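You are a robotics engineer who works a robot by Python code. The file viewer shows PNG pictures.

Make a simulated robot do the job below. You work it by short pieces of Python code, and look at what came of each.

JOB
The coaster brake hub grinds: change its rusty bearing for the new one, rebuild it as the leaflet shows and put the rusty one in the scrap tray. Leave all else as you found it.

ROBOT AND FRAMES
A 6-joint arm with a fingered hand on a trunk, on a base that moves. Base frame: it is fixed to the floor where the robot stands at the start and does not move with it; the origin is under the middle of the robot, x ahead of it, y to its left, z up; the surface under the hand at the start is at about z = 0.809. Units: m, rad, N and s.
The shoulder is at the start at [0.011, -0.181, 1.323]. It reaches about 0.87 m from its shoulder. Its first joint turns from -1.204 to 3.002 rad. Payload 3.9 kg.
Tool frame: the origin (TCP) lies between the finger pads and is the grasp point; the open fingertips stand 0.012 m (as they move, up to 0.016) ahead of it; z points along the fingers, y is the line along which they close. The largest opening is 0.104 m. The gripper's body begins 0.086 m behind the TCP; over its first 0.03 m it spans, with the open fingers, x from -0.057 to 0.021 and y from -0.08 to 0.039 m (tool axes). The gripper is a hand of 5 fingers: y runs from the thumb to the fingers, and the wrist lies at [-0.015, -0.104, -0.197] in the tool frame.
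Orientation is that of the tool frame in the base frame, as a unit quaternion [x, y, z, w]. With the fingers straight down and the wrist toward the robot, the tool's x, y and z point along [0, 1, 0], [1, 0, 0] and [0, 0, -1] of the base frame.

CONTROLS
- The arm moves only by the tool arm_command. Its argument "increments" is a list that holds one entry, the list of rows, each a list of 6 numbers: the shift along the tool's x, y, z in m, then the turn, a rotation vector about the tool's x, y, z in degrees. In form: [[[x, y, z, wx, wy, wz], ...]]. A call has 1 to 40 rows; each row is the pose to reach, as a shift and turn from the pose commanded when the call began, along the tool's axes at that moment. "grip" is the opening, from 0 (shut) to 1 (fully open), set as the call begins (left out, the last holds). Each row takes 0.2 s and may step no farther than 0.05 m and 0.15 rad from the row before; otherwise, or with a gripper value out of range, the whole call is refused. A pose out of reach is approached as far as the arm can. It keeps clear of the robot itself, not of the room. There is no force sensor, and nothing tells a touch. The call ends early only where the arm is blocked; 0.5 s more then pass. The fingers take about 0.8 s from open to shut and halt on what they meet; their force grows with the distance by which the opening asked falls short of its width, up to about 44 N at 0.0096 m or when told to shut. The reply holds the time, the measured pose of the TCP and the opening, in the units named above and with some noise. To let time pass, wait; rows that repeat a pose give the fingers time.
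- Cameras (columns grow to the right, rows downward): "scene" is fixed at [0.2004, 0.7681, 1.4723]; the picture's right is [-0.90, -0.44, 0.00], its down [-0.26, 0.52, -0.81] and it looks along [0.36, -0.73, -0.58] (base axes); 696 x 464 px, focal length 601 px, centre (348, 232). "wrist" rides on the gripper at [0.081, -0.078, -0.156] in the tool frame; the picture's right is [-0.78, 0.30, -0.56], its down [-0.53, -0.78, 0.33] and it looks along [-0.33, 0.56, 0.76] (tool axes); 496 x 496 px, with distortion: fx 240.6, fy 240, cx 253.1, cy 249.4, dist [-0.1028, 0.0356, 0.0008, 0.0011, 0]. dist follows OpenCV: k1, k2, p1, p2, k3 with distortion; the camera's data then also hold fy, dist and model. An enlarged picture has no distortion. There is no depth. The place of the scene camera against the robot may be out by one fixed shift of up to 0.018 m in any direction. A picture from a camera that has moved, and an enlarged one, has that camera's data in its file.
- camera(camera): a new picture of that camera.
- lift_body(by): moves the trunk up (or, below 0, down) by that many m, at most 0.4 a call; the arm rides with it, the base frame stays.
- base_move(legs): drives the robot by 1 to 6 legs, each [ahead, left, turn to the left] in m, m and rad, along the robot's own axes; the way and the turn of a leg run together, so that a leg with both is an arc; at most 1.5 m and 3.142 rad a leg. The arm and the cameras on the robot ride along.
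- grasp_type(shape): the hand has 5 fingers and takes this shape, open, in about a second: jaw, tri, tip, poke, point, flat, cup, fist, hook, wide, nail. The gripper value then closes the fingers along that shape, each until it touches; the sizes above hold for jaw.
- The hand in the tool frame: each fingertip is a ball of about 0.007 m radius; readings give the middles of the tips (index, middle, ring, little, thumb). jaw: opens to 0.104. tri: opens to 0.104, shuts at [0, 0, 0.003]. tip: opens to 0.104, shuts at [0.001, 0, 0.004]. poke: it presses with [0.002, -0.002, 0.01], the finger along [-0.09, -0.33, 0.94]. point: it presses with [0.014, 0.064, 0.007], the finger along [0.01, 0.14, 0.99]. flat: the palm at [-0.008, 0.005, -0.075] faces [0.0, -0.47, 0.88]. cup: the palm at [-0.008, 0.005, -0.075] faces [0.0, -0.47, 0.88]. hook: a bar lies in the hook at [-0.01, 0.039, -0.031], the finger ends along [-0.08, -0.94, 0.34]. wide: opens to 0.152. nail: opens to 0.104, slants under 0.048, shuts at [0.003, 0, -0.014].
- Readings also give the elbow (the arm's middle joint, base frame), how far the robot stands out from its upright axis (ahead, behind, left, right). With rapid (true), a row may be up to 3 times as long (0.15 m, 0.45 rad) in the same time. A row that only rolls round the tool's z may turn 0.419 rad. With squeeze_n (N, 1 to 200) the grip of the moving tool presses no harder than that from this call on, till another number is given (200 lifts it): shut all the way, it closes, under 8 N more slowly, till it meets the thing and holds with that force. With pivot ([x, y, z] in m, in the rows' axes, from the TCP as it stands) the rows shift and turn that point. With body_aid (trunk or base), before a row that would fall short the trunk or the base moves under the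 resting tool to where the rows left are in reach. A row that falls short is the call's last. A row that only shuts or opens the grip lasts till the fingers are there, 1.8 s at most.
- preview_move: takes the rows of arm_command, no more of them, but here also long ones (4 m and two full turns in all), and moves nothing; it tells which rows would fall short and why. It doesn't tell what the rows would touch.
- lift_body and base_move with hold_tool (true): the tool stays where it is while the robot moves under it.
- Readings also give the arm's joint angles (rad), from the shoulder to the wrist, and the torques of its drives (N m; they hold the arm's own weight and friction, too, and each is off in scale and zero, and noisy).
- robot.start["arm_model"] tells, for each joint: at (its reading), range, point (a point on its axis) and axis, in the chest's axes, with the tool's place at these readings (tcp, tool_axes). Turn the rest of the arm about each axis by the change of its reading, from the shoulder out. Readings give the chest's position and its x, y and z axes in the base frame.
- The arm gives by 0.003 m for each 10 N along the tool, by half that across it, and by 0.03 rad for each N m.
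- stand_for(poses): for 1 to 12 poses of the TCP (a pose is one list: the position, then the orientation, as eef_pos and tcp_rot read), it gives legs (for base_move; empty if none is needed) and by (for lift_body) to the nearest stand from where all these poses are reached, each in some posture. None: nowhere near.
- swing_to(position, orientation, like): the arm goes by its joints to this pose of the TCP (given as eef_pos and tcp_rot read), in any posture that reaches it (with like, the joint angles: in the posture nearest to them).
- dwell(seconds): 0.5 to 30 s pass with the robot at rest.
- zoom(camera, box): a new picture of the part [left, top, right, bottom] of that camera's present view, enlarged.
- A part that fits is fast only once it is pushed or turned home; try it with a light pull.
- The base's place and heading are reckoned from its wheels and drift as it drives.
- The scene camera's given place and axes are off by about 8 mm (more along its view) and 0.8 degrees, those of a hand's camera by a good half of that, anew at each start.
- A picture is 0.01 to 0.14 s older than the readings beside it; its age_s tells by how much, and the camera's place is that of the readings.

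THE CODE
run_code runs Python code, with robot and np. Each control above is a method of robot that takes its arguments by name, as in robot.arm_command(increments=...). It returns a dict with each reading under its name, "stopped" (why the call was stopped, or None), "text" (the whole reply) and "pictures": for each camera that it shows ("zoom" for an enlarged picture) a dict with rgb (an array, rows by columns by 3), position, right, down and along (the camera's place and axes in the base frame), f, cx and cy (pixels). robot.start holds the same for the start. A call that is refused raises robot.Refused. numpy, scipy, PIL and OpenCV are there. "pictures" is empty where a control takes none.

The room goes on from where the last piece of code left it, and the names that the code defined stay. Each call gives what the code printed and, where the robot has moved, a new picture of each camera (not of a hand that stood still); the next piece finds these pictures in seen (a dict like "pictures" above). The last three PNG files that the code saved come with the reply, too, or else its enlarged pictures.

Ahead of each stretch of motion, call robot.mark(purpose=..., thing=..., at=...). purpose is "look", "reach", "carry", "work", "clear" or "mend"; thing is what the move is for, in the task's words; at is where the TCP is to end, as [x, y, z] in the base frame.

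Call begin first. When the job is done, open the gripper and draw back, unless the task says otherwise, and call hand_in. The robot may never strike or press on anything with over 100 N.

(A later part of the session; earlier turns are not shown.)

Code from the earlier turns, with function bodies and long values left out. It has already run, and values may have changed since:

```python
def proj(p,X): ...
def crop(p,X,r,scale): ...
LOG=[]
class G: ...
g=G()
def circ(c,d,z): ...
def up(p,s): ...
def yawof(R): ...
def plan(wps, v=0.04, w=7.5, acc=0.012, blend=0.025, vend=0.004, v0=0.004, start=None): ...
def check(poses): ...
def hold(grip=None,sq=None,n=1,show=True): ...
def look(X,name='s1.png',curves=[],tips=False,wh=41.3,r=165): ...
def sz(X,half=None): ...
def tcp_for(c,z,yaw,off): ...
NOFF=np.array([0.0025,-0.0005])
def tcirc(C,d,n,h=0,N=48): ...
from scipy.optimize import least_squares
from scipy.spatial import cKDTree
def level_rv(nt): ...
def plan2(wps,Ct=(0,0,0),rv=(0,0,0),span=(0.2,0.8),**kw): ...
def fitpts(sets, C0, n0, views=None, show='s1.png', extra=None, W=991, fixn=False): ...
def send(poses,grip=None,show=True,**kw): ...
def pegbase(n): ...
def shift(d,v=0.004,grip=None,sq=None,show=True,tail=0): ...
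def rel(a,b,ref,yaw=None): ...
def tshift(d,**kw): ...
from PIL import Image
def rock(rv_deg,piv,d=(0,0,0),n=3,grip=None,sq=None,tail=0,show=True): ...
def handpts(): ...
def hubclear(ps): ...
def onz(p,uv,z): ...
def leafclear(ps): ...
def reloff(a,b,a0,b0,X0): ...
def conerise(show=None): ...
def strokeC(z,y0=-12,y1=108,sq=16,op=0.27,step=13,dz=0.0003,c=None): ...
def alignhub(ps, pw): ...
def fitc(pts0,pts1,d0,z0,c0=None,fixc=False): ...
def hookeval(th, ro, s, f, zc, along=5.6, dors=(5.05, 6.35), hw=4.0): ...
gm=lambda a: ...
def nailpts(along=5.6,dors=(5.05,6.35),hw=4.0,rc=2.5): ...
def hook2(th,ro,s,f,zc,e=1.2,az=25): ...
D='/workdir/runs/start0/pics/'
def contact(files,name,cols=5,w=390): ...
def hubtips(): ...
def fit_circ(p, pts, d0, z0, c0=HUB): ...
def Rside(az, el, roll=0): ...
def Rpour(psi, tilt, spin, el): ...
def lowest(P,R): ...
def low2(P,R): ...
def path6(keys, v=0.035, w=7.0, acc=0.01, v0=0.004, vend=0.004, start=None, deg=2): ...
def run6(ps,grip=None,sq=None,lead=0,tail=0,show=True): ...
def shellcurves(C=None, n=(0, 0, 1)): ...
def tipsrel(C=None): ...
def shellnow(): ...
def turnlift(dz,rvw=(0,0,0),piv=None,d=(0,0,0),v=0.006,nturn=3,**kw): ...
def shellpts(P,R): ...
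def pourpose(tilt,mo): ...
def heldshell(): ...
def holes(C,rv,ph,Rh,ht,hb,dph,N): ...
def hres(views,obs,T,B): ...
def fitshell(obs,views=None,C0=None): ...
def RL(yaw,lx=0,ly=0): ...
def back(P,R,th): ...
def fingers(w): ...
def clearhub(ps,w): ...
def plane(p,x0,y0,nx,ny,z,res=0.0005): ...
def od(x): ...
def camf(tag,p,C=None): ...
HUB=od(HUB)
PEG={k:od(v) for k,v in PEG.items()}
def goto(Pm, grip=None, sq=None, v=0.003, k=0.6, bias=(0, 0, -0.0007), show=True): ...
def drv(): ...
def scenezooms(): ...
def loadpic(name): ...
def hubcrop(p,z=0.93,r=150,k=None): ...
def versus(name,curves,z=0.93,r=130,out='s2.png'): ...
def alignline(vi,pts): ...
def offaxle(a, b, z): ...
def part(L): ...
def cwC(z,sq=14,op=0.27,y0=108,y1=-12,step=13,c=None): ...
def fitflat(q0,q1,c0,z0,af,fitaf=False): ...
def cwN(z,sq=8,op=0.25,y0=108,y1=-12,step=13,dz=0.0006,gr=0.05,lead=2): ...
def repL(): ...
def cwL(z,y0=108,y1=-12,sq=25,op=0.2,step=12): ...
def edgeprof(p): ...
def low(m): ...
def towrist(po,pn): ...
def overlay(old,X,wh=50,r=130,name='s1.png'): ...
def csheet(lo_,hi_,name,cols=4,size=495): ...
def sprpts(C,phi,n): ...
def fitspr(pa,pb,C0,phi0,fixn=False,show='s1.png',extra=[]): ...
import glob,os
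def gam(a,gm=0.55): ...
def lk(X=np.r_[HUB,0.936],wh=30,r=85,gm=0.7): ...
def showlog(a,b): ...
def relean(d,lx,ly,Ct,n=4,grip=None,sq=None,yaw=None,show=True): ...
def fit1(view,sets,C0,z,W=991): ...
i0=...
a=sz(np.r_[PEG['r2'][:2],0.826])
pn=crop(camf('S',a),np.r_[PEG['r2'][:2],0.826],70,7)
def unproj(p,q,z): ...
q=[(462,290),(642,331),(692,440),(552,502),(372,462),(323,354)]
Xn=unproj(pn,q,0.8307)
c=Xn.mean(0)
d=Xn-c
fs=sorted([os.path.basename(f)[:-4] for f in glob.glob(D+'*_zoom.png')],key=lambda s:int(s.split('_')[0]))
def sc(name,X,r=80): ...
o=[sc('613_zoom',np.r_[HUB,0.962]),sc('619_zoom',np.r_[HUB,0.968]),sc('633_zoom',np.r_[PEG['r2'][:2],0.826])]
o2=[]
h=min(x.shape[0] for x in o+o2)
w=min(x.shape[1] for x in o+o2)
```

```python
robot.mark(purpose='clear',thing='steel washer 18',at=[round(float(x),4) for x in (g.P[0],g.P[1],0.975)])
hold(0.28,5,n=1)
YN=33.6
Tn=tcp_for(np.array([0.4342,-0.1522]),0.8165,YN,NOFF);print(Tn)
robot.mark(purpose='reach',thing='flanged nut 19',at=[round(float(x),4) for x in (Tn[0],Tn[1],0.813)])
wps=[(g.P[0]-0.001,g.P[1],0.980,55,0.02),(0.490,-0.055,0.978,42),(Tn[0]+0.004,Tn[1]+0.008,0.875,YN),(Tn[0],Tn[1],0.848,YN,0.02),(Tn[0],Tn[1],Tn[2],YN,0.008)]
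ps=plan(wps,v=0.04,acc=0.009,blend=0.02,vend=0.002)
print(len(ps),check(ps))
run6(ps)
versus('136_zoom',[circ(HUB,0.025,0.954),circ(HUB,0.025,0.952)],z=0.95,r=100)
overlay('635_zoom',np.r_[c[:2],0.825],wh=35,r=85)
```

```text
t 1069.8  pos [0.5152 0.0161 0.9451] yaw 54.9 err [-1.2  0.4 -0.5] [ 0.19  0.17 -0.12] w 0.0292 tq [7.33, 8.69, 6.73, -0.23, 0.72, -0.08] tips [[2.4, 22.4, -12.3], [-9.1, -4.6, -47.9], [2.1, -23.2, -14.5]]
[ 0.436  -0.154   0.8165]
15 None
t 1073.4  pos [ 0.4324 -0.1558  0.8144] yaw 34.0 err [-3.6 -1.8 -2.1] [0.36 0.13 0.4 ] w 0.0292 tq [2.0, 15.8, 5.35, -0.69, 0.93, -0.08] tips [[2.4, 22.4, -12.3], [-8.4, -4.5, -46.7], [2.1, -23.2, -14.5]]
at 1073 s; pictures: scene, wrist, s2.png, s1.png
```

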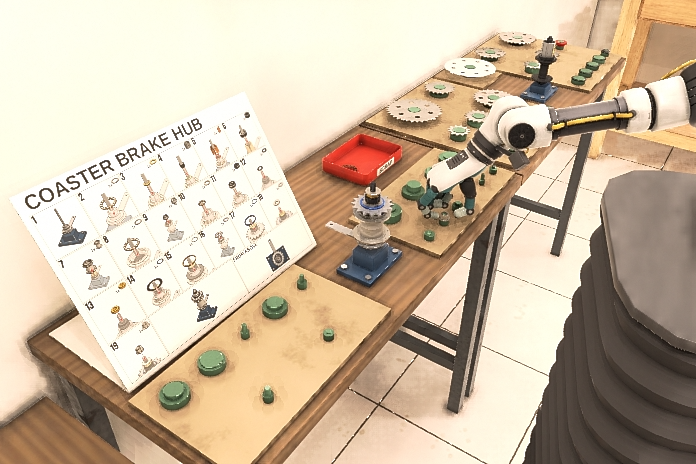

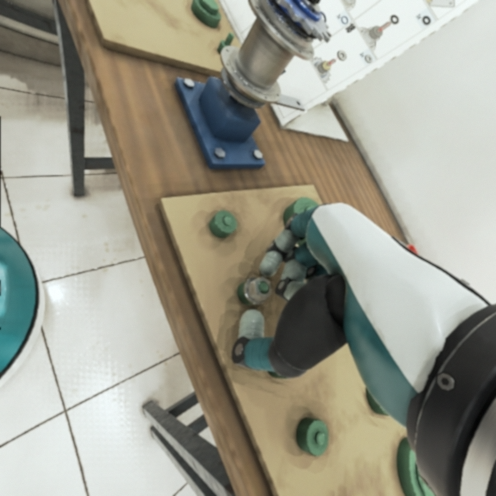

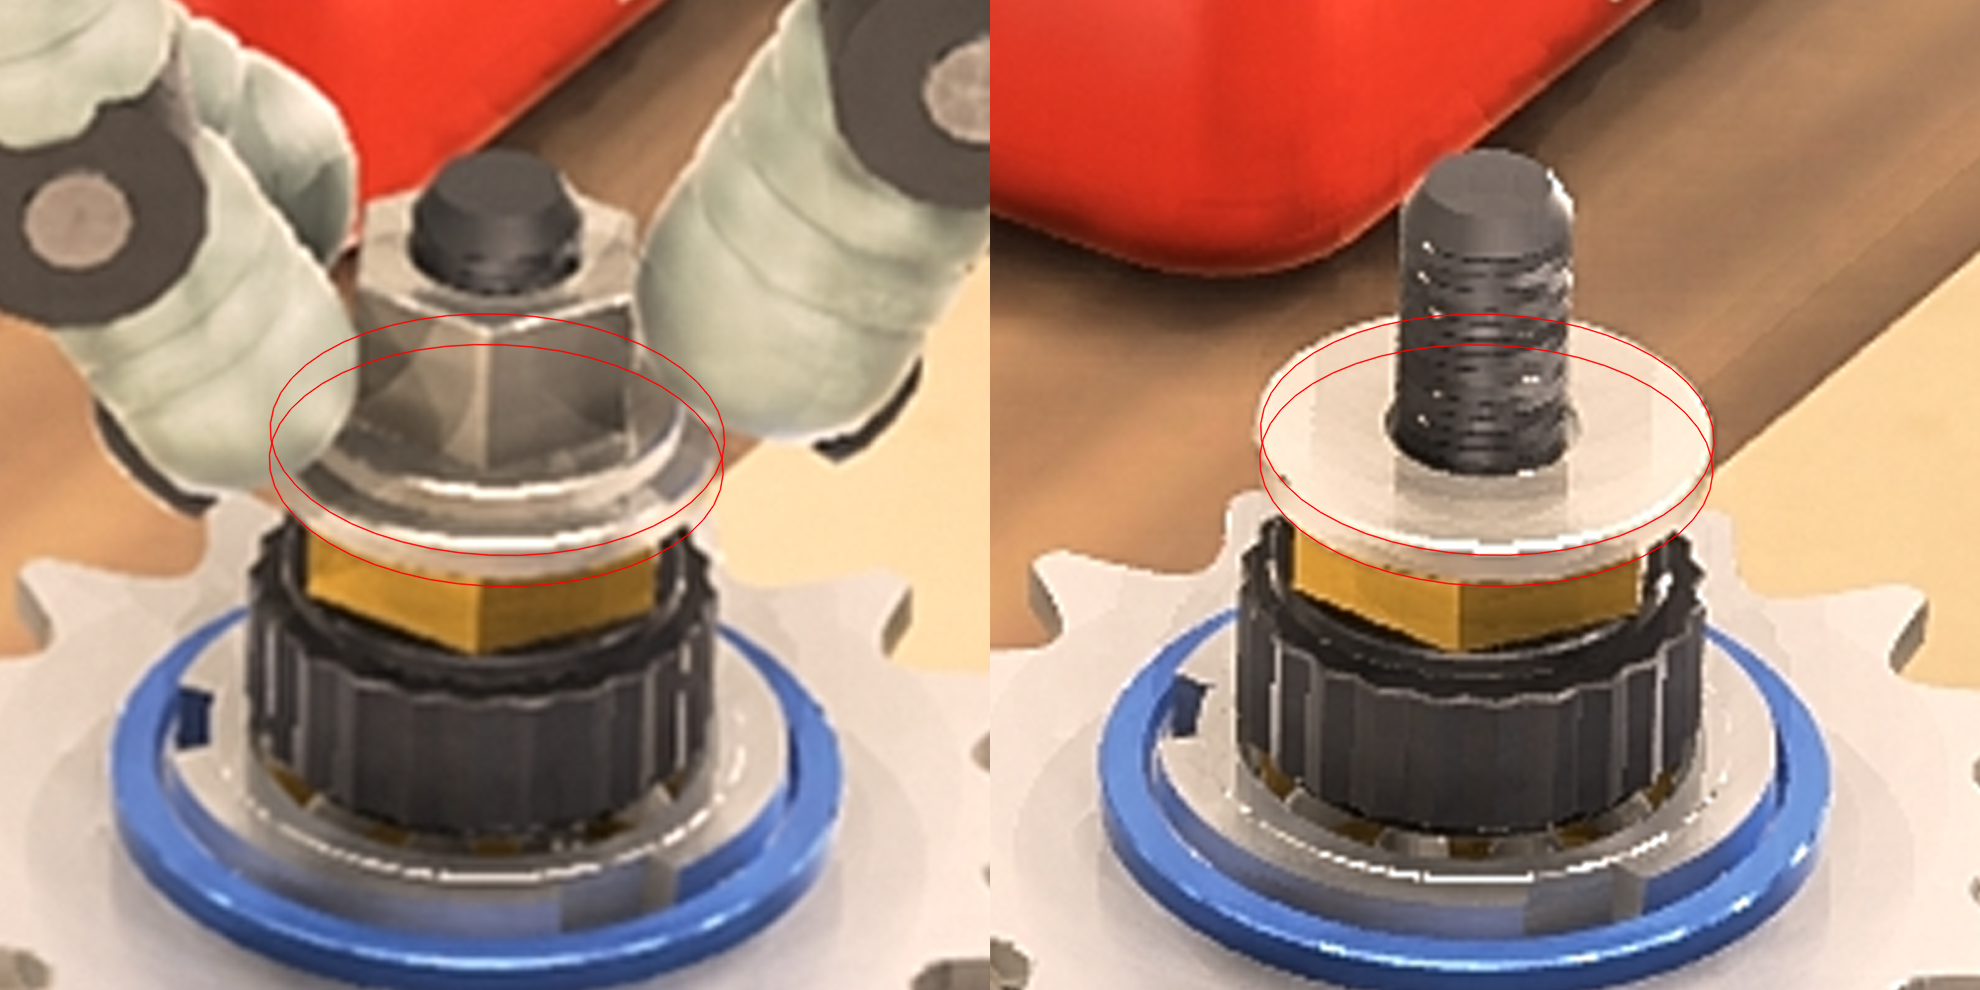

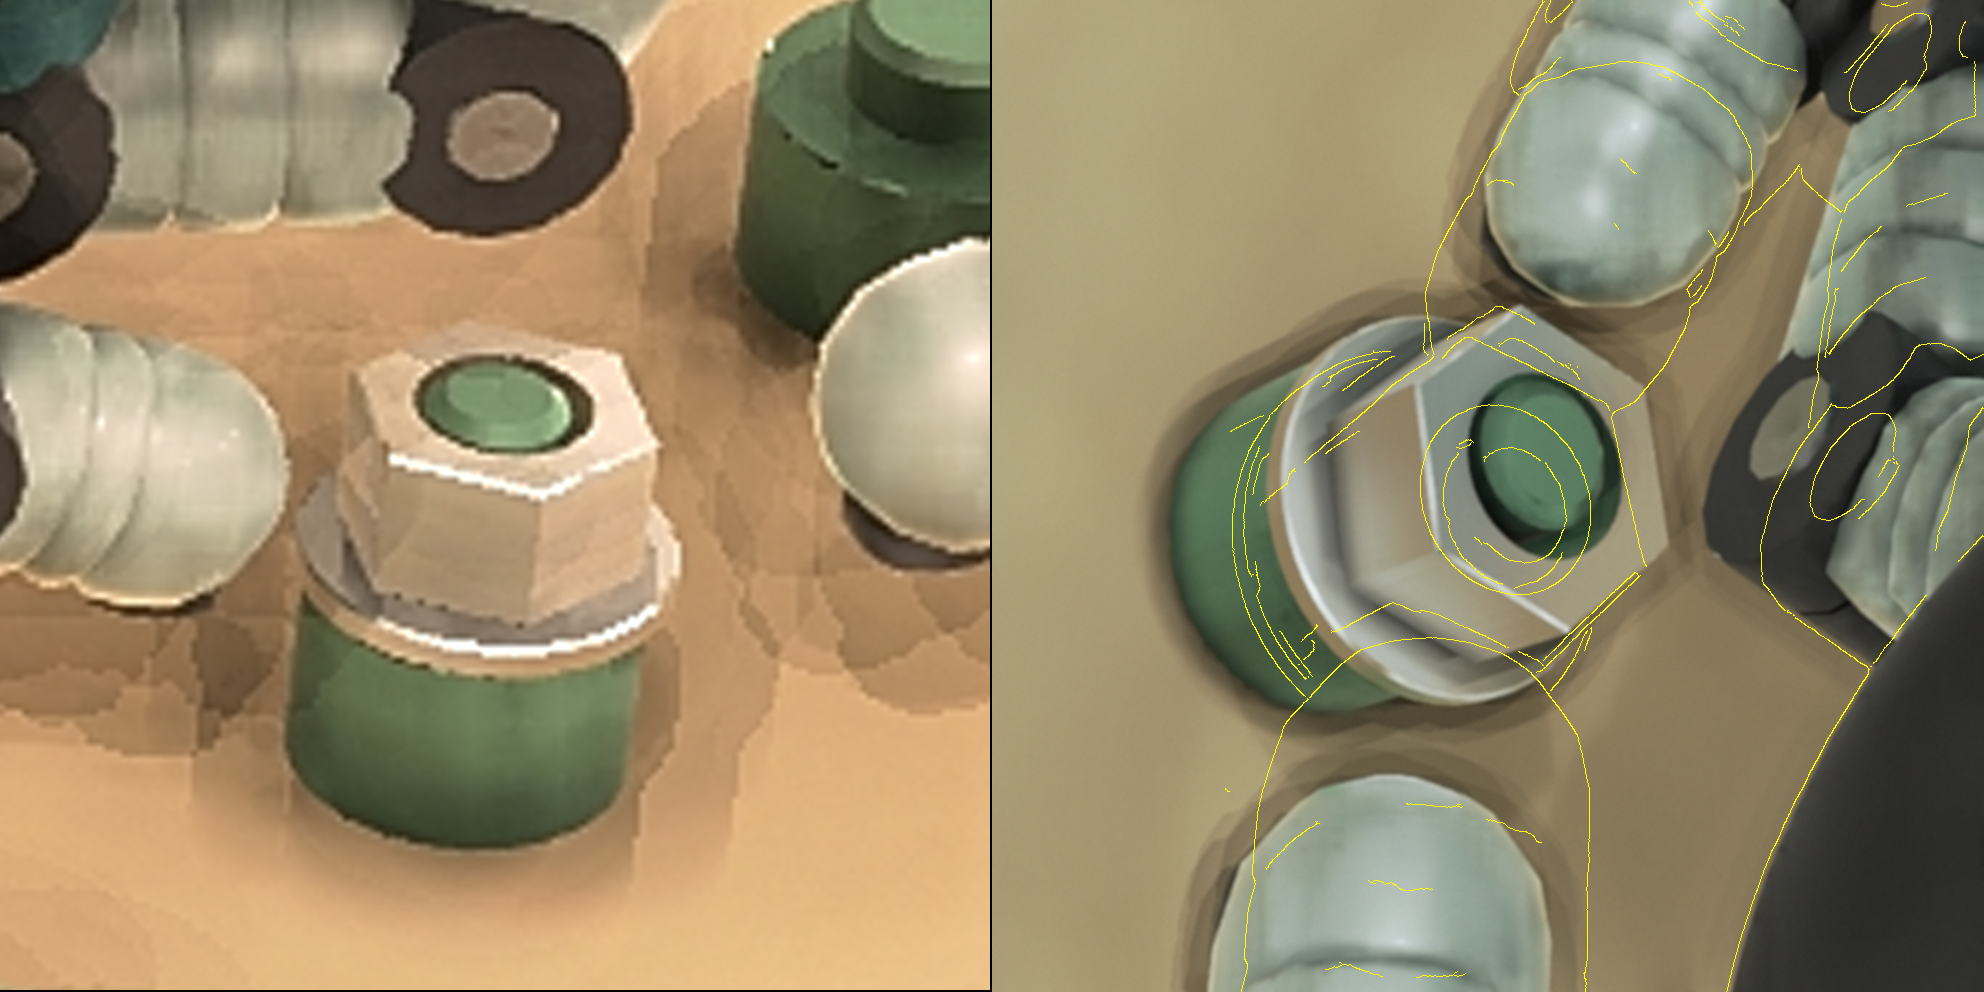

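```python
shift([0.0017,0.0002,-0.0013],v=0.0008)
overlay('635_zoom',np.r_[c[:2],0.825],wh=35,r=85)
```

```text
t 1074.1  pos [ 0.4346 -0.1547  0.815 ] yaw 33.9 err [-3.1 -0.9 -0.2] [0.39 0.07 0.31] w 0.0292 tq [2.95, 14.9, 4.7, -0.46, 0.75, -0.14] tips [[2.4, 22.4, -12.3], [-8.4, -4.5, -46.7], [2.1, -23.2, -14.5]]
at 1074 s; pictures: scene, wrist, s1.png
```

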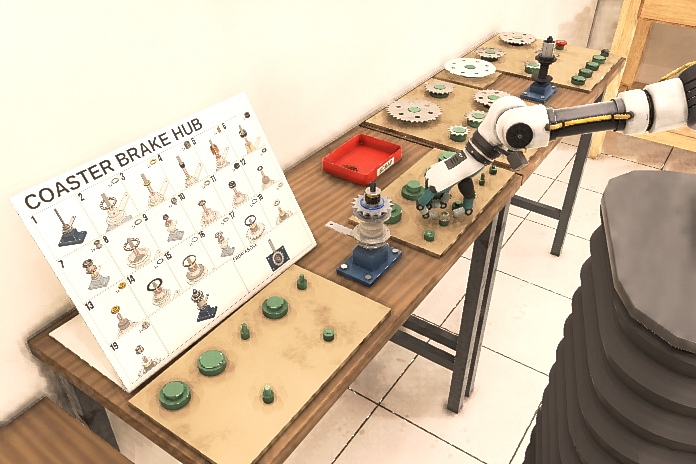

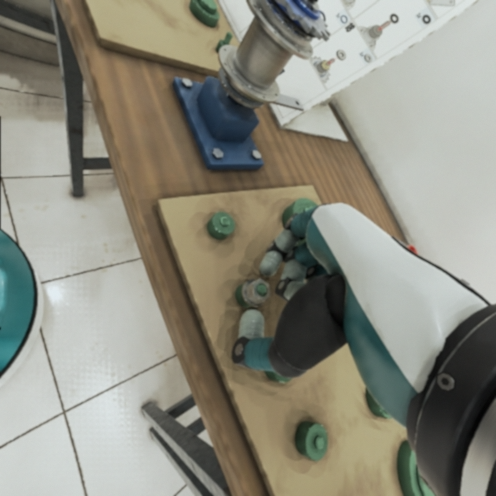

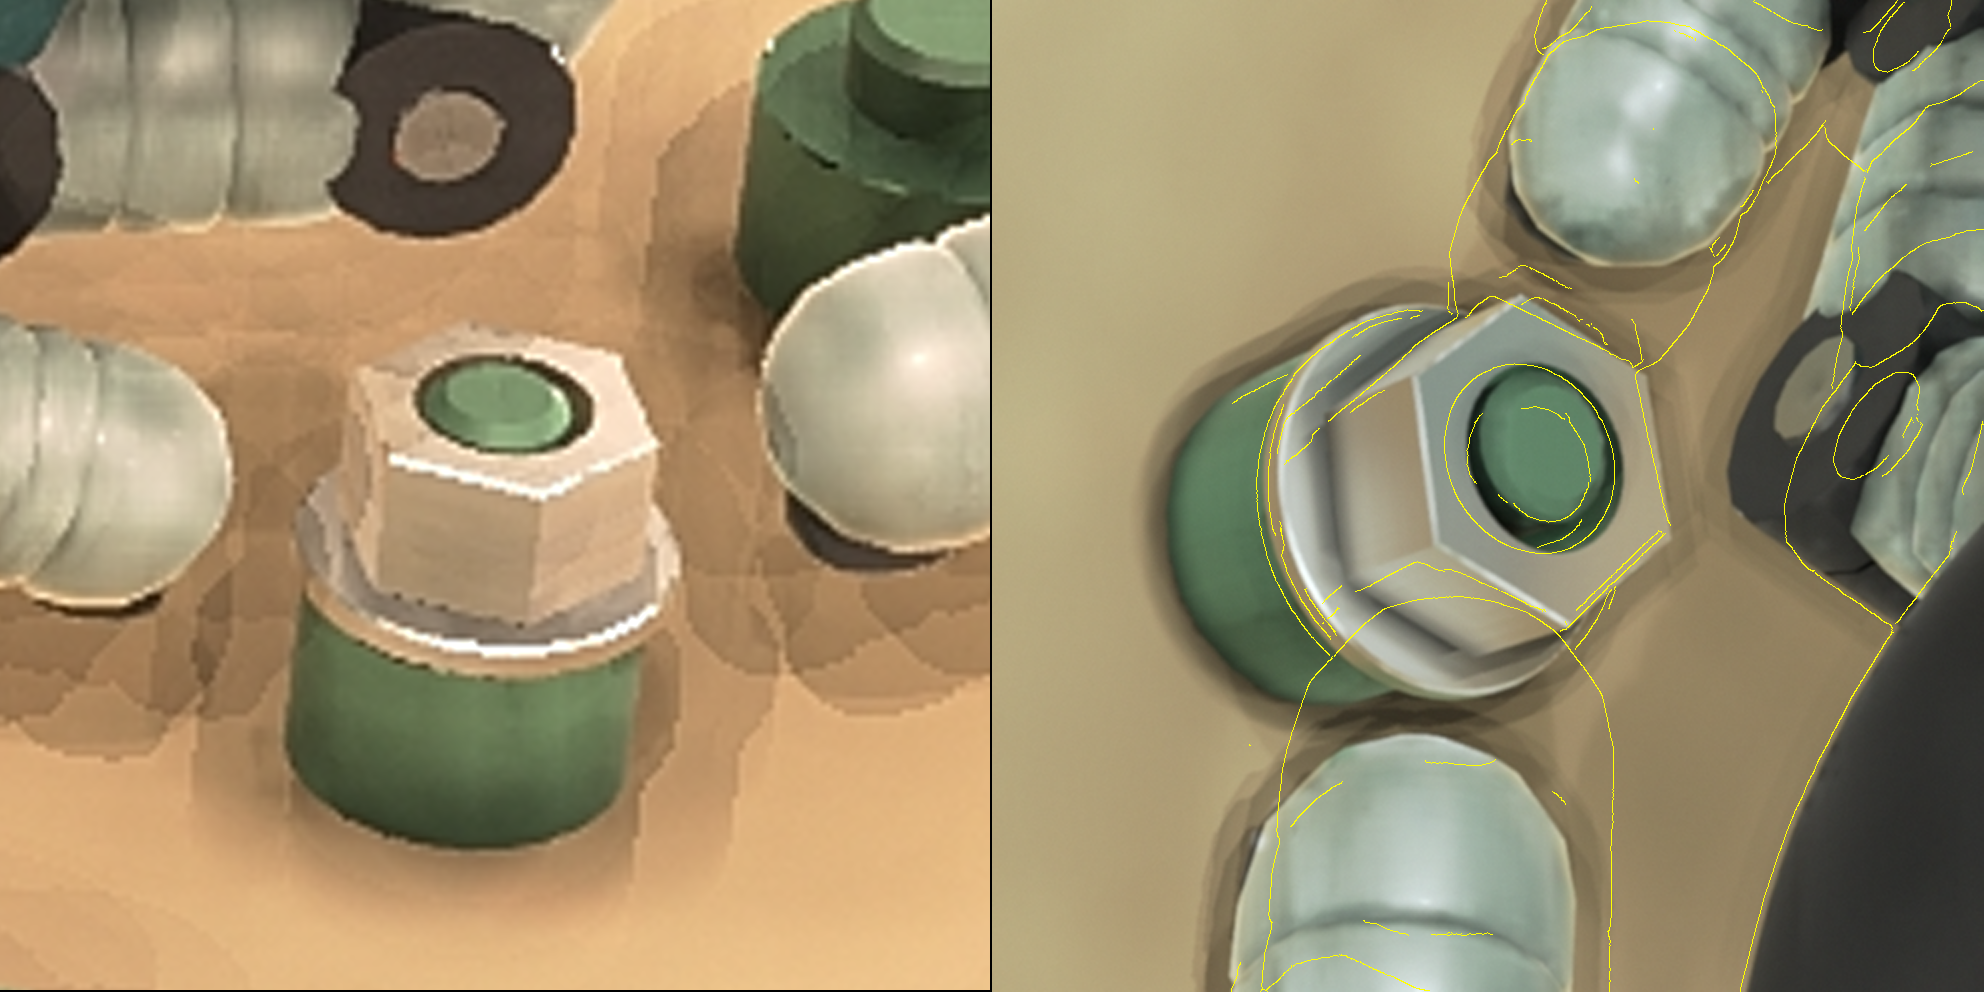

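```python
shift([0.0001,-0.0001,-0.0009],v=0.0005,show=False)
hold(0,6)
overlay('635_zoom',np.r_[c[:2],0.825],wh=35,r=85)
```

```text
t 1076.4  pos [ 0.4341 -0.1551  0.8144] yaw 34.0 err [-3.7 -1.2  0.1] [0.34 0.21 0.37] w 0.0137 tq [1.71, 15.17, 4.74, -0.44, 0.44, -0.06] tips [[3.0, 14.4, -12.3], [-8.7, -3.0, -52.6], [2.4, -17.4, -15.8]]
at 1076 s; pictures: scene, wrist, s1.png
```

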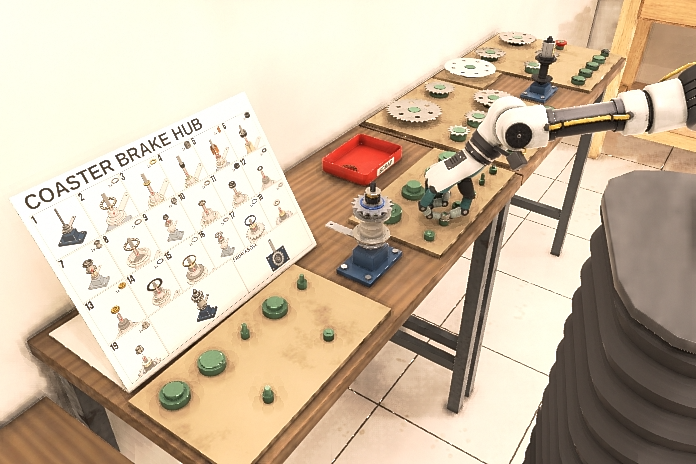

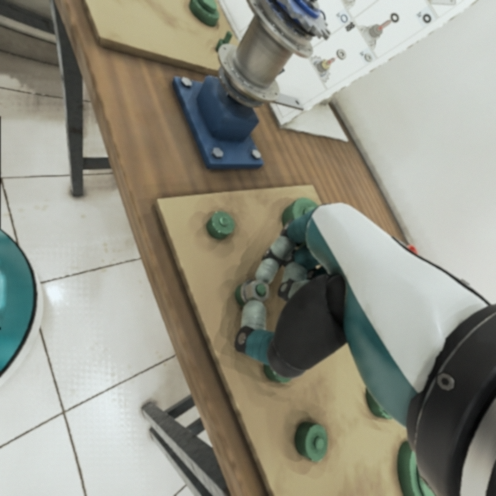

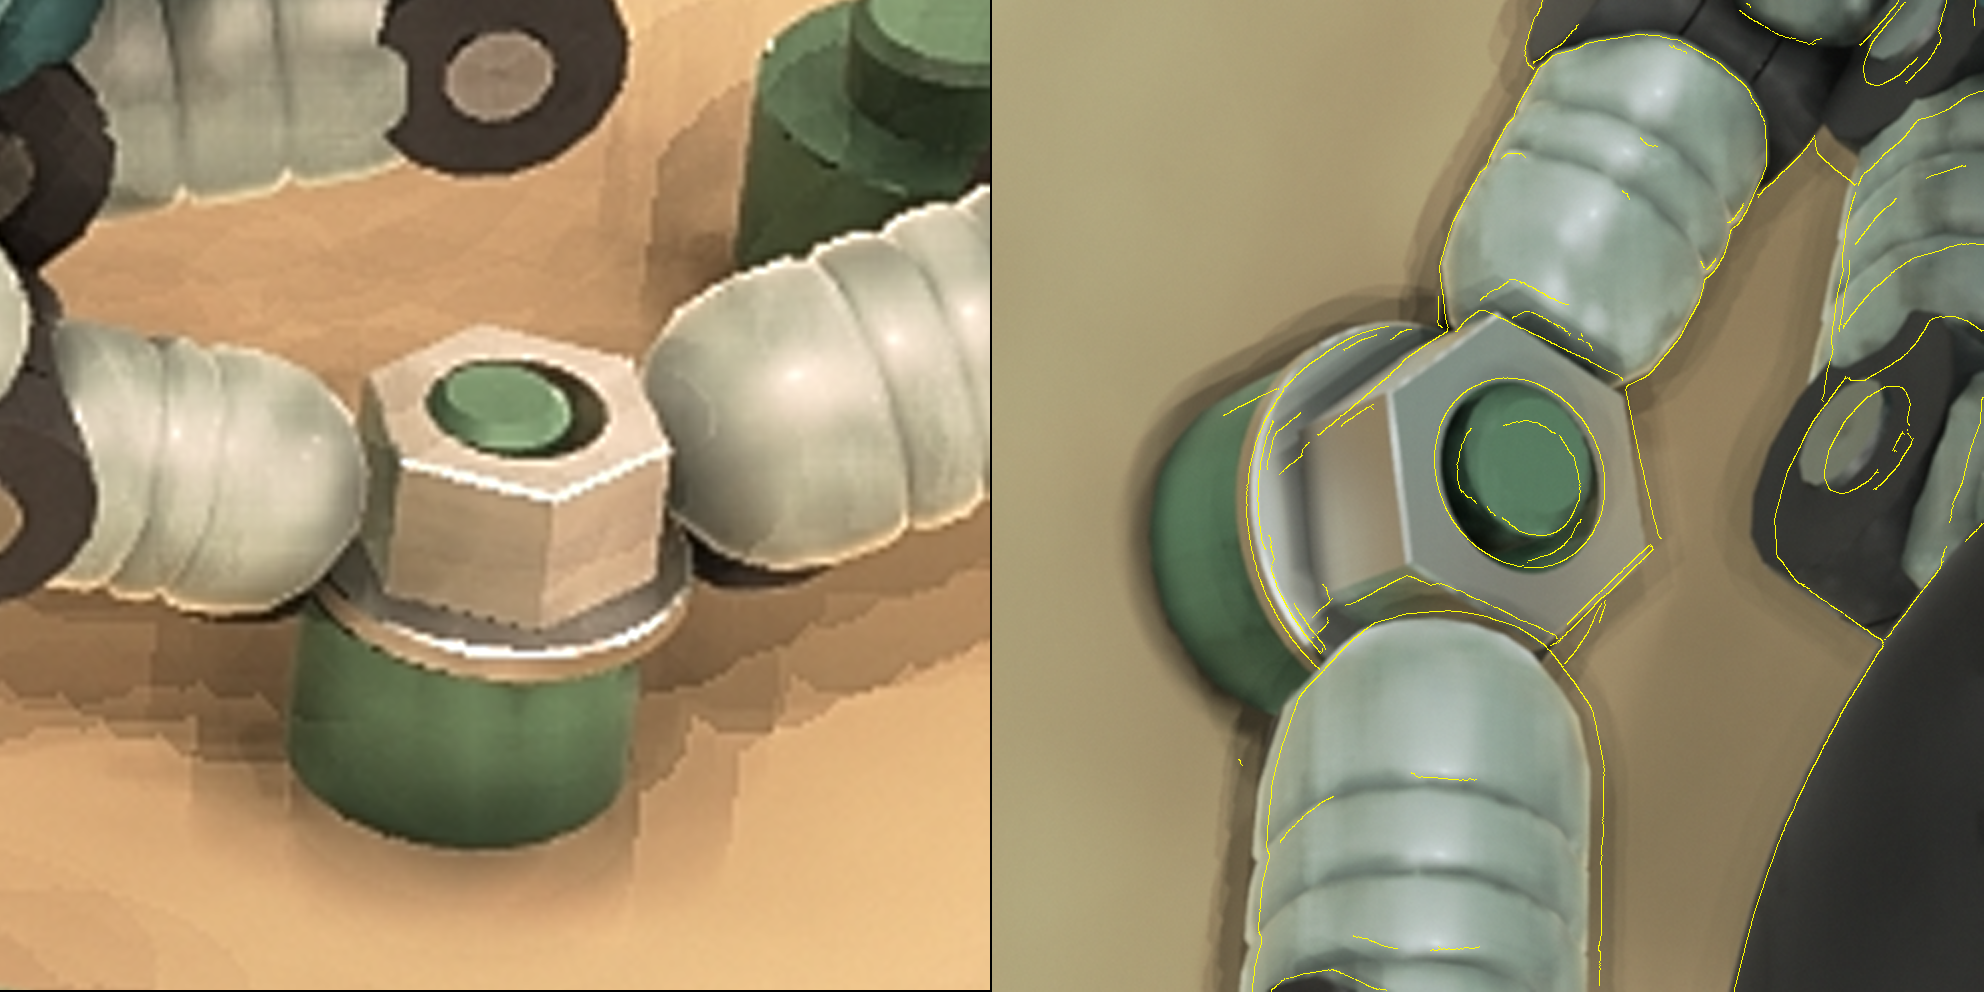

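```python
robot.mark(purpose='carry',thing='flanged nut 19',at=[round(float(x),4) for x in np.r_[HUB,0.953]])
P0=g.P.copy()
send([(P0+np.array([0.5*min(1,d/2),0.3*min(1,d/2),d])*1e-3,g.R) for d in (1,3,6.5,10.5,14.5,17.5,19)])
look(np.r_[c[:2],0.843],'s1.png',wh=35,r=85)
```

```text
t 1078.7  pos [ 0.4368 -0.1514  0.8341] yaw 34.1 err [-1.5  2.2  0.8] [0.37 0.11 0.47] w 0.0132 tq [2.81, 14.83, 4.34, -0.65, 0.75, -0.14] tips [[3.0, 14.4, -12.3], [-8.1, -3.0, -58.6], [3.4, -15.6, -14.6]]
at 1079 s; pictures: scene, wrist, s1.png
```

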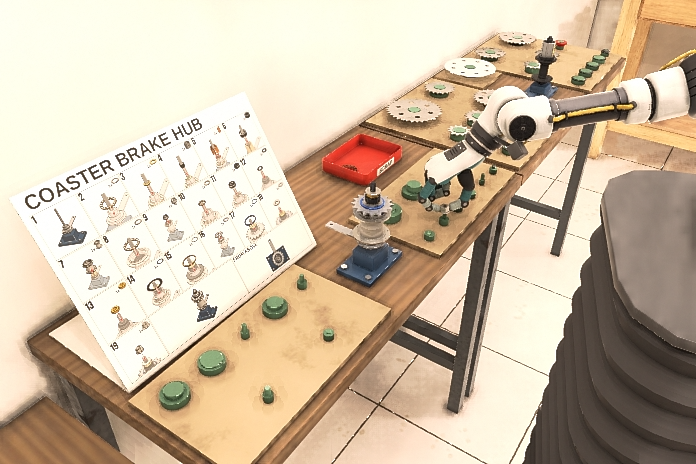

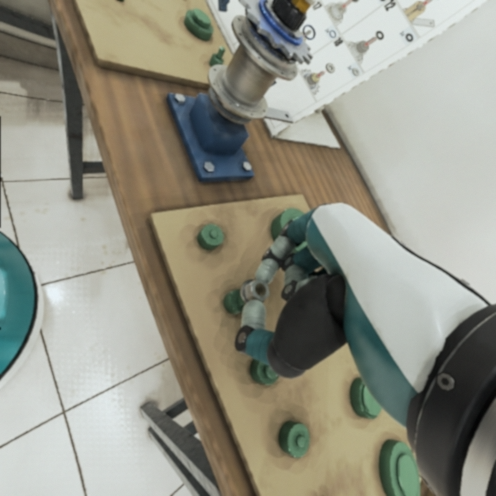

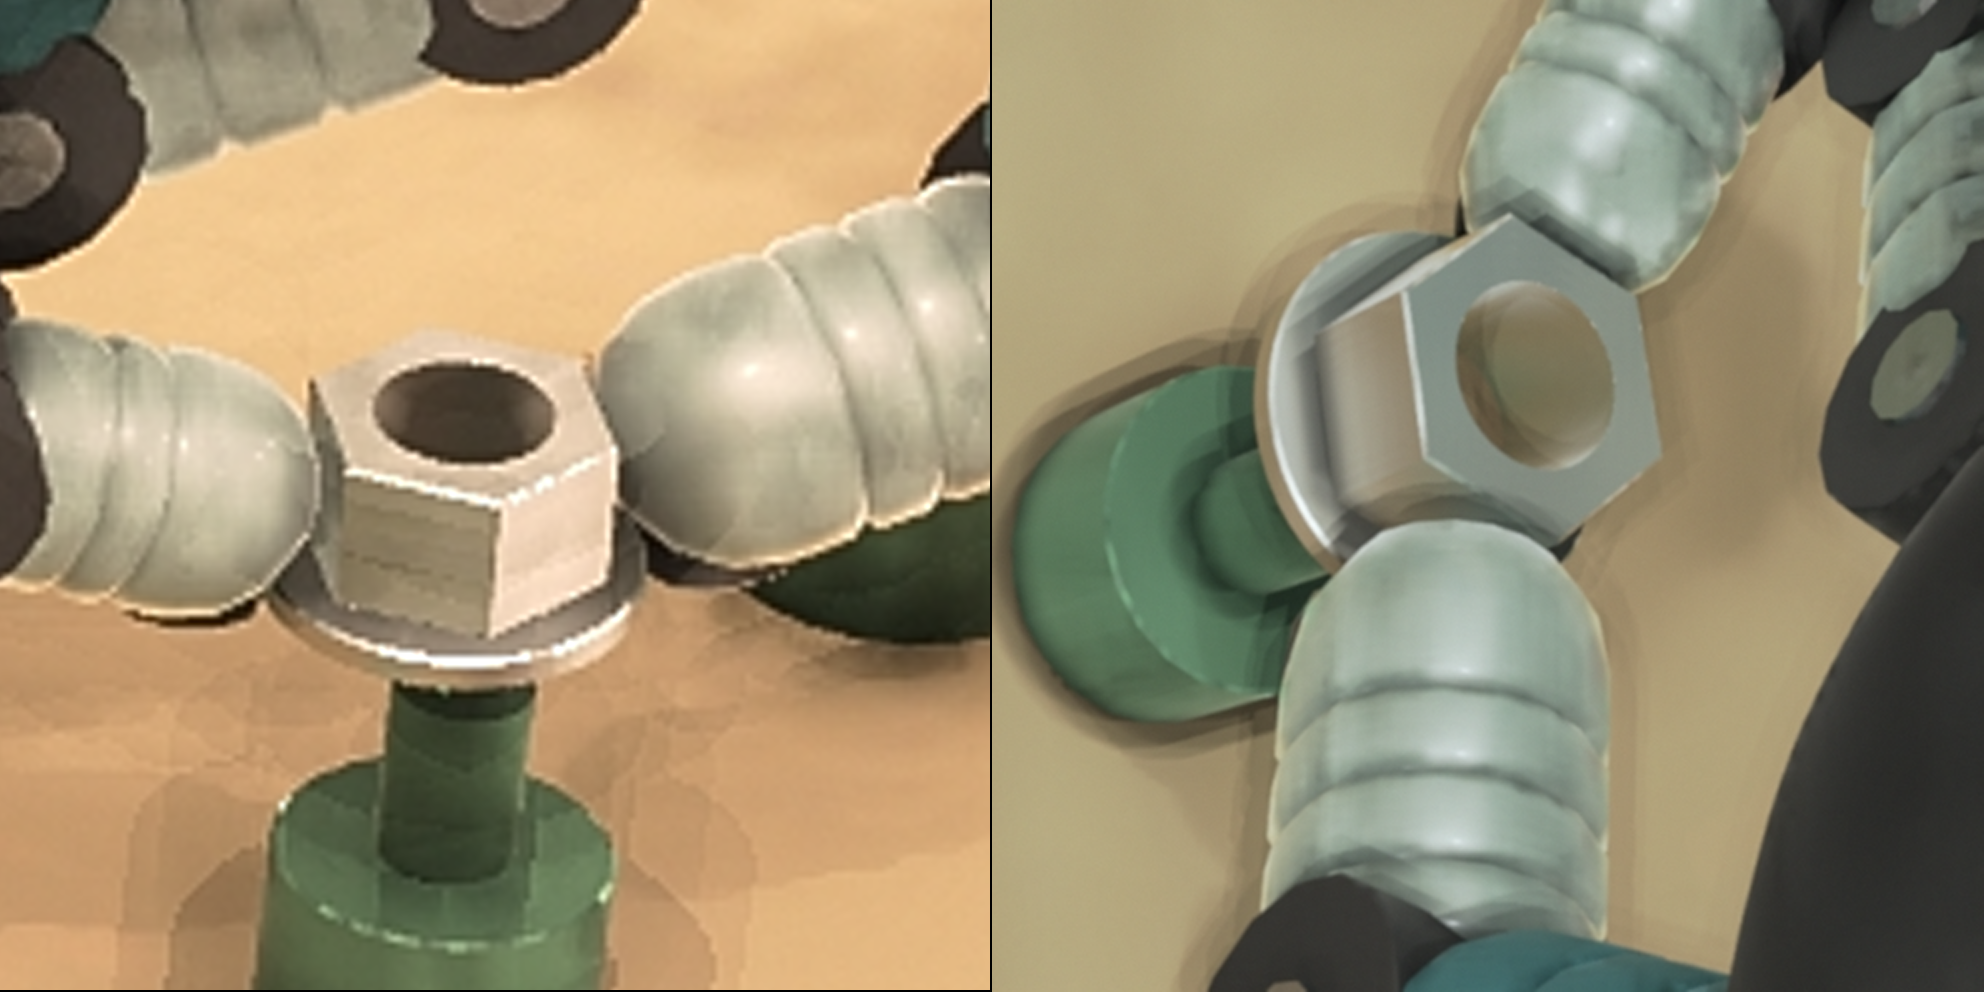

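```python
NH=0.0113
sets=[(0,0.0097,0,[(374,410),(400,372),(460,361),(520,372),(556,412),(530,450),(470,464),(405,450)]),
(0,0.021,-NH,[(272,605),(320,655),(400,683),(470,689),(550,678),(620,640),(643,595)]),
(1,0.0097,0,[(1456,360),(1475,300),(1520,280),(1580,305),(1614,380),(1595,450),(1548,469),(1485,435)]),
(1,0.021,-NH,[(1254,400),(1262,470),(1290,530),(1335,572),(1265,335)]),
(1,0.021,-NH+0.0016,[(1300,278),(1350,243),(1410,232)])]
Cn,nn,rms=fitpts(sets,np.r_[c[:2],0.85],[0,0,1])
print(Cn,nn,rms,((Cn-g.mP)@g.mR*1e3).round(1),((Cn-nn*NH-g.mP)@g.mR*1e3).round(1),np.degrees(level_rv(nn@g.mR)))
```

```text
[ 0.4338 -0.1492  0.851 ] [0.0021 0.0398 0.9992] 0.17645108459811204 [  3.7  -1.2 -16.8] [ 3.3 -1.5 -5.6] [-1.4918  2.1941  0.    ]
at 1079 s; pictures: s1.png
```

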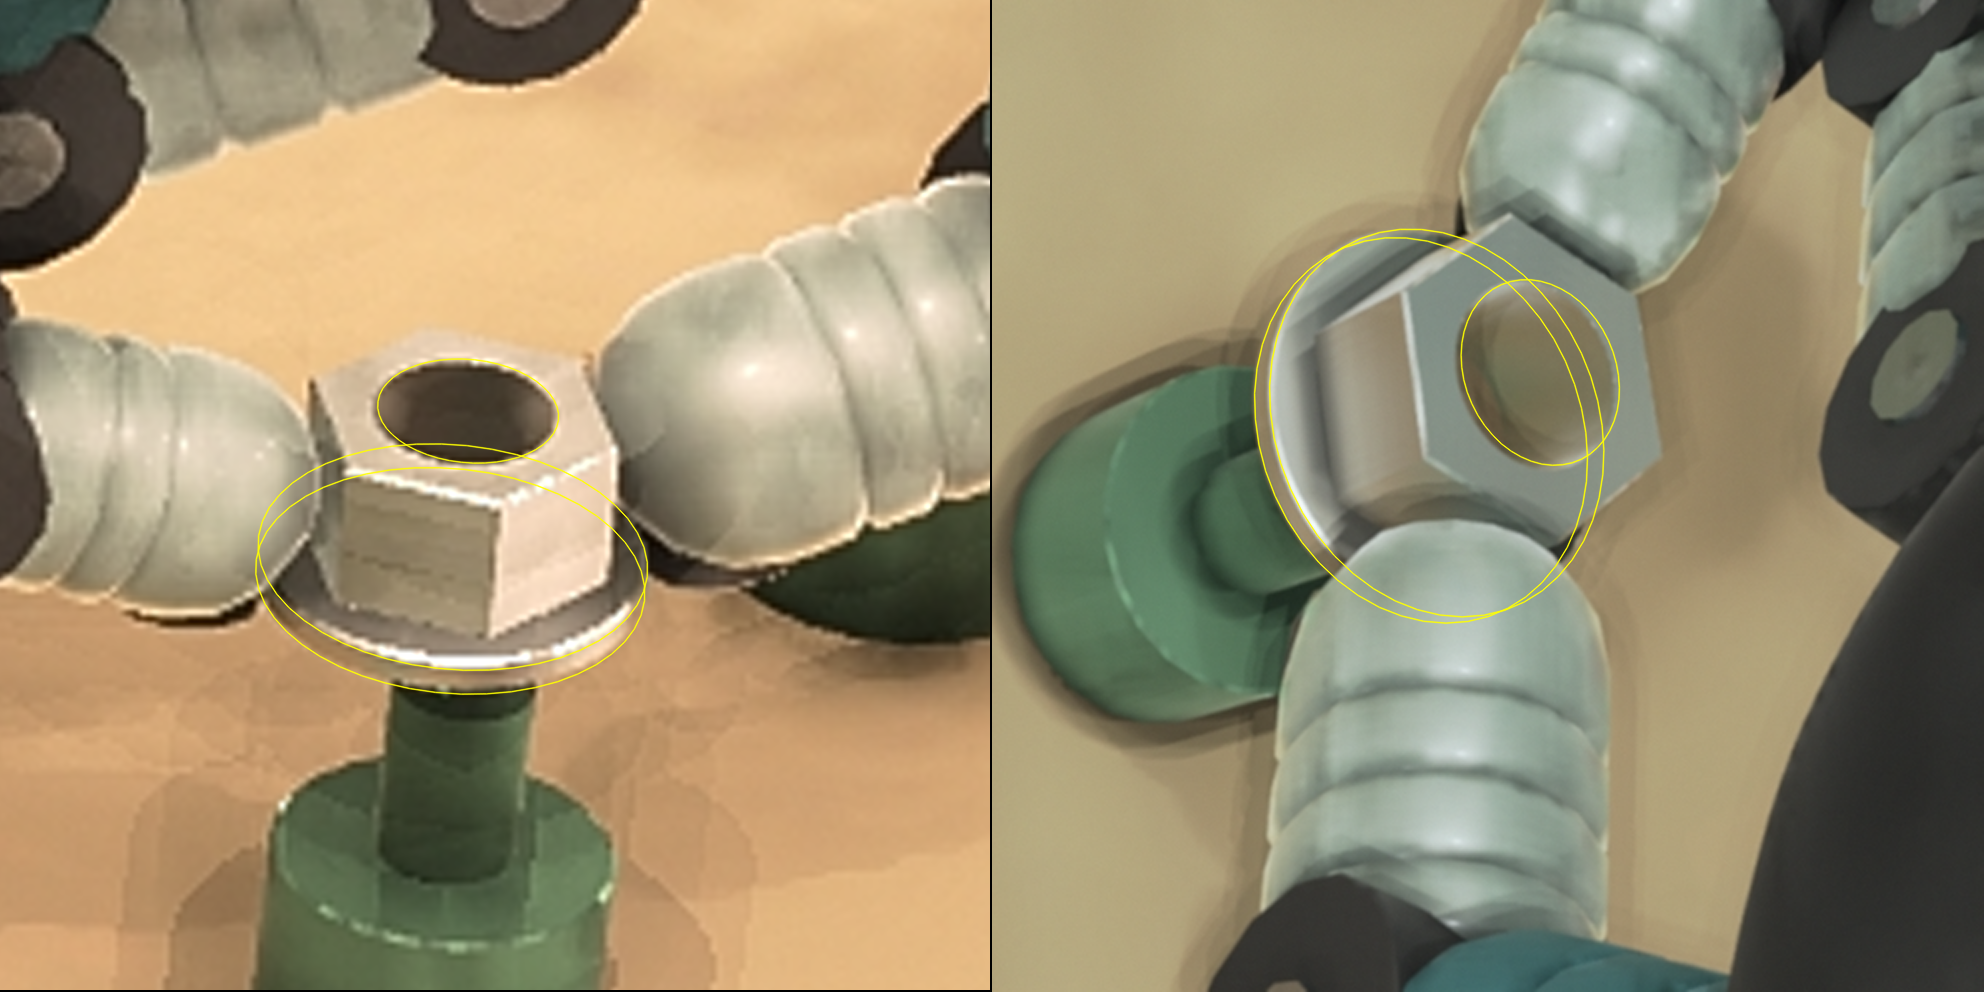

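```python
Ct=np.array([0.0032,-0.0009,-0.0056])
tg=np.r_[HUB+[0.0011,0.0006],0.9728]
wps=[(0.440,-0.140,0.885,35,0.025),(0.485,-0.06,0.99,45,0.03),(tg[0],tg[1],0.992,58,0.022),(tg[0],tg[1],tg[2],58,0.007)]
ps=plan2(wps,Ct,(0,0,0),v=0.03,acc=0.006,blend=0.02,vend=0.002,v0=0.004)
print(len(ps),check(ps))
Cc=np.array([p[0]+p[1]@Ct for p in ps]);print(np.c_[np.linalg.norm(Cc[:,:2]-HUB,axis=1),Cc[:,2]].round(3).tolist())
run6(ps)
look(np.r_[HUB,0.971],'s1.png',wh=35,r=85)
```

```text
16 None
[[0.181, 0.845], [0.178, 0.857], [0.173, 0.874], [0.162, 0.894], [0.144, 0.916], [0.125, 0.937], [0.106, 0.959], [0.088, 0.979], [0.069, 0.989], [0.048, 0.991], [0.027, 0.991], [0.012, 0.992], [0.002, 0.99], [0.001, 0.984], [0.001, 0.977], [0.001, 0.973]]
t 1082.9  pos [0.5133 0.0121 0.9678] yaw 58.3 err [-2.6 -2.4  0.6] [0.17 0.34 0.29] w 0.0131 tq [7.55, 8.9, 6.64, -0.22, 0.68, -0.05] tips [[3.0, 14.4, -12.3], [-8.1, -3.0, -58.6], [3.4, -15.6, -14.6]]
at 1083 s; pictures: scene, wrist, s1.png
```

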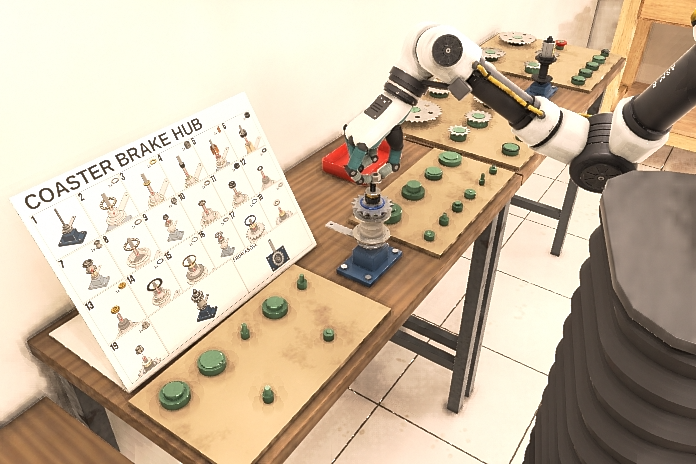

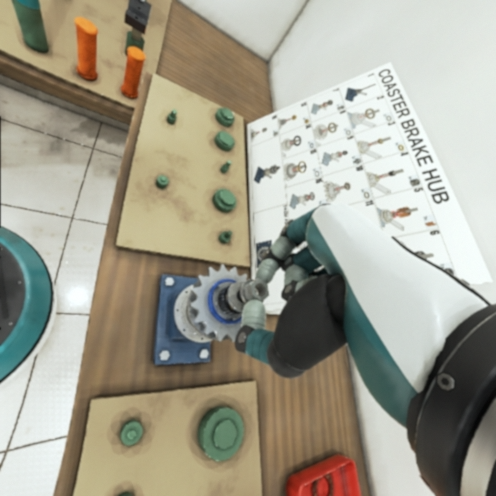

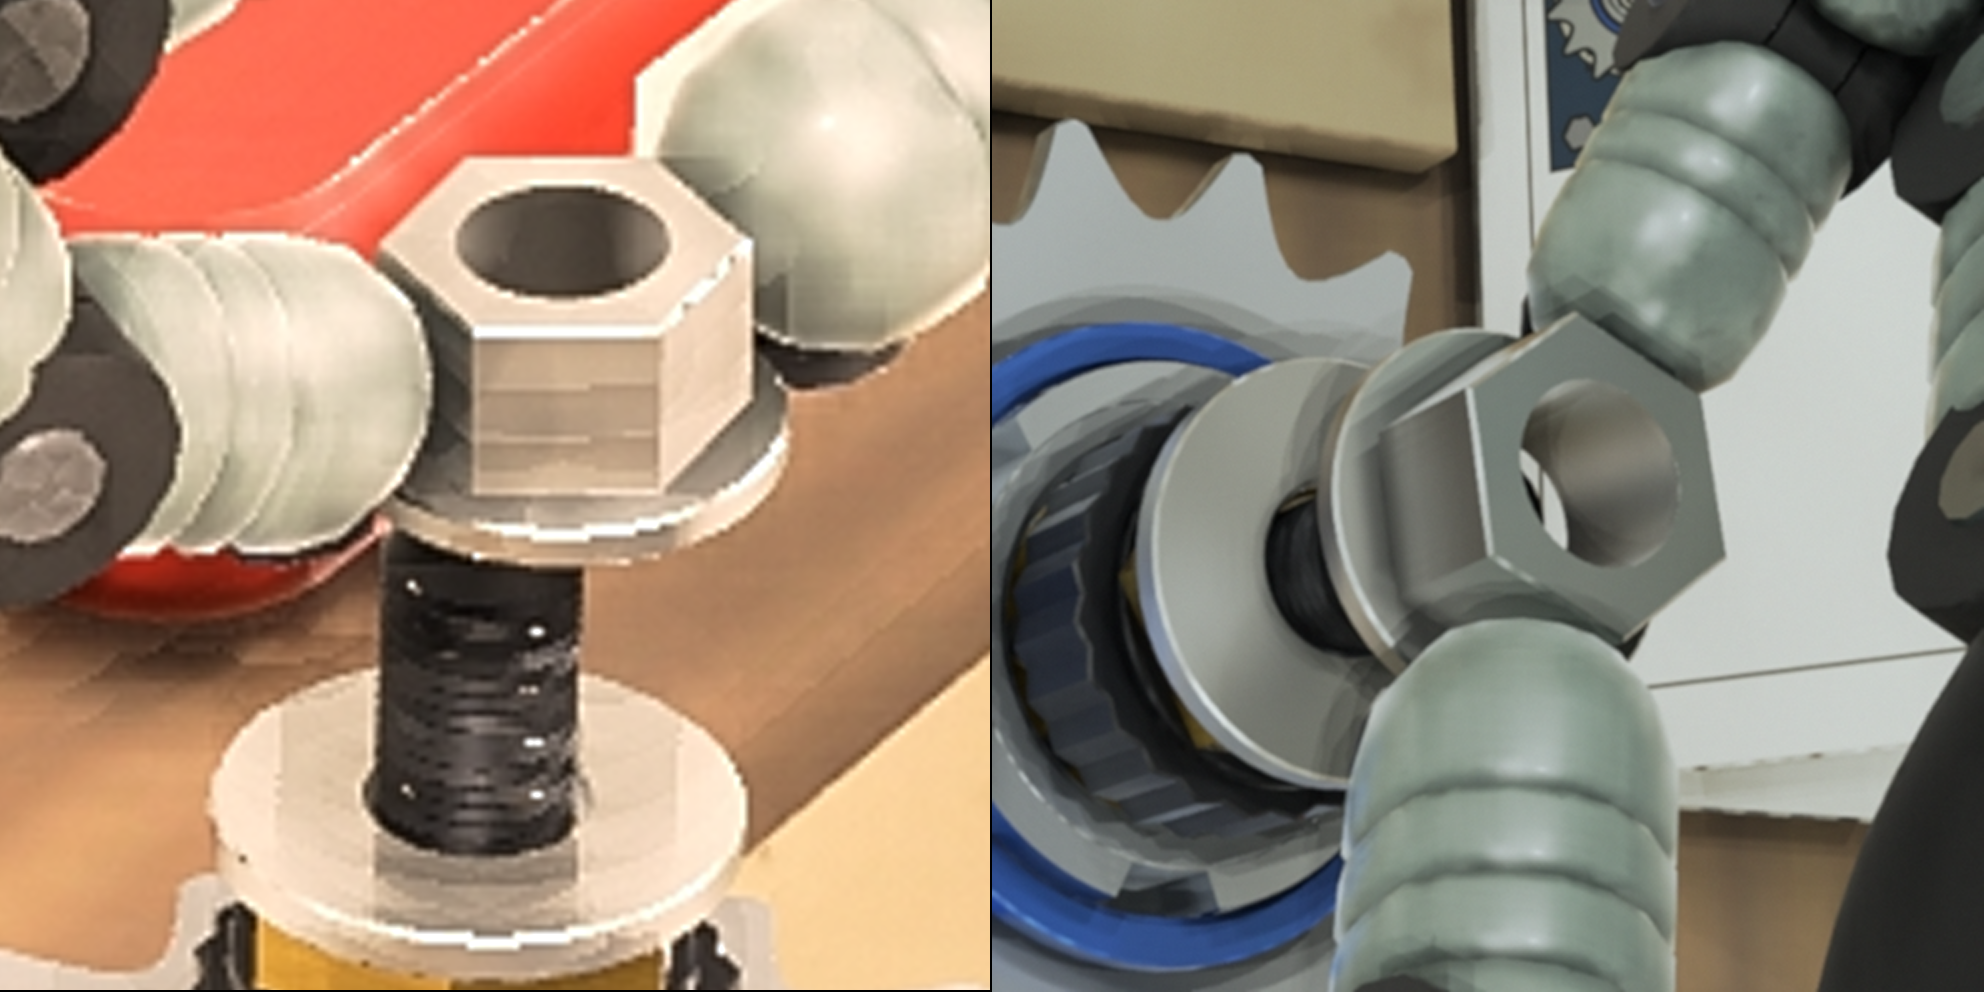

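```python
def aligncirc(vi,d,z,pts,c=HUB):
    p=dict(g.views[vi]);q=np.array(pts,float)-[991*vi,0];u0=proj(p,tcirc(np.r_[c,z],d,np.array([0,0,1.]),0,N=1440))
    def res(x):
        u=u0+x;dd,i=cKDTree(u).query(q);tg=u[(i+1)%len(u)]-u[i-1];tg/=np.linalg.norm(tg,axis=1)[:,None]
        return (q-u[i])[:,0]*tg[:,1]-(q-u[i])[:,1]*tg[:,0]
    s=least_squares(res,np.zeros(2),jac=lambda d:np.stack([(res(d+e)-res(d-e))/2 for e in np.eye(2)],1))
    p['cx']+=s.x[0];p['cy']+=s.x[1];g.views[vi]=p;print('shift',s.x.round(1),'rms %.1f'%np.sqrt((s.fun**2).mean()))
aligncirc(0,0.025,0.954,[(211,797),(260,712),(360,672),(600,680),(700,730),(746,815),(690,897),(580,936),(480,942),(340,918),(240,860)])
aligncirc(1,0.025,0.954,[(1310,358),(1230,378),(1170,450),(1150,540),(1170,650),(1230,735),(1320,776),(1360,364)])
sets=[(0,0.0097,0,[(456,242),(490,200),(562,185),(635,200),(670,242),(635,284),(562,299),(490,284)]),
(0,0.021,-NH,[(400,520),(470,553),(560,566),(650,556),(730,522),(785,465)]),
(1,0.0097,0,[(1522,455),(1541,398),(1586,379),(1646,403),(1680,480),(1660,548),(1612,567),(1550,533)]),
(1,0.021,-NH,[(1317,500),(1325,570),(1353,630),(1398,673),(1328,435)]),
(1,0.021,-NH+0.0016,[(1363,376),(1413,340),(1470,329)])]
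Cn,nn,rms=fitpts(sets,np.r_[HUB+[-0.003,-0.002],0.984],[0,0,1])
B=Cn-nn*NH;print(B,nn,rms,'off',((B[:2]-HUB)*1e3).round(2),np.degrees(level_rv(nn@g.mR)))
```

```text
shift [-5.  -5.9] rms 1.5
shift [ 8.4 10.1] rms 1.8
[0.5091 0.0132 0.9733] [-0.0071  0.0323  0.9995] 0.1720188248532609 off [-2.52 -1.63] [-1.3261  1.6958  0.    ]
at 1083 s; pictures: s1.png
```

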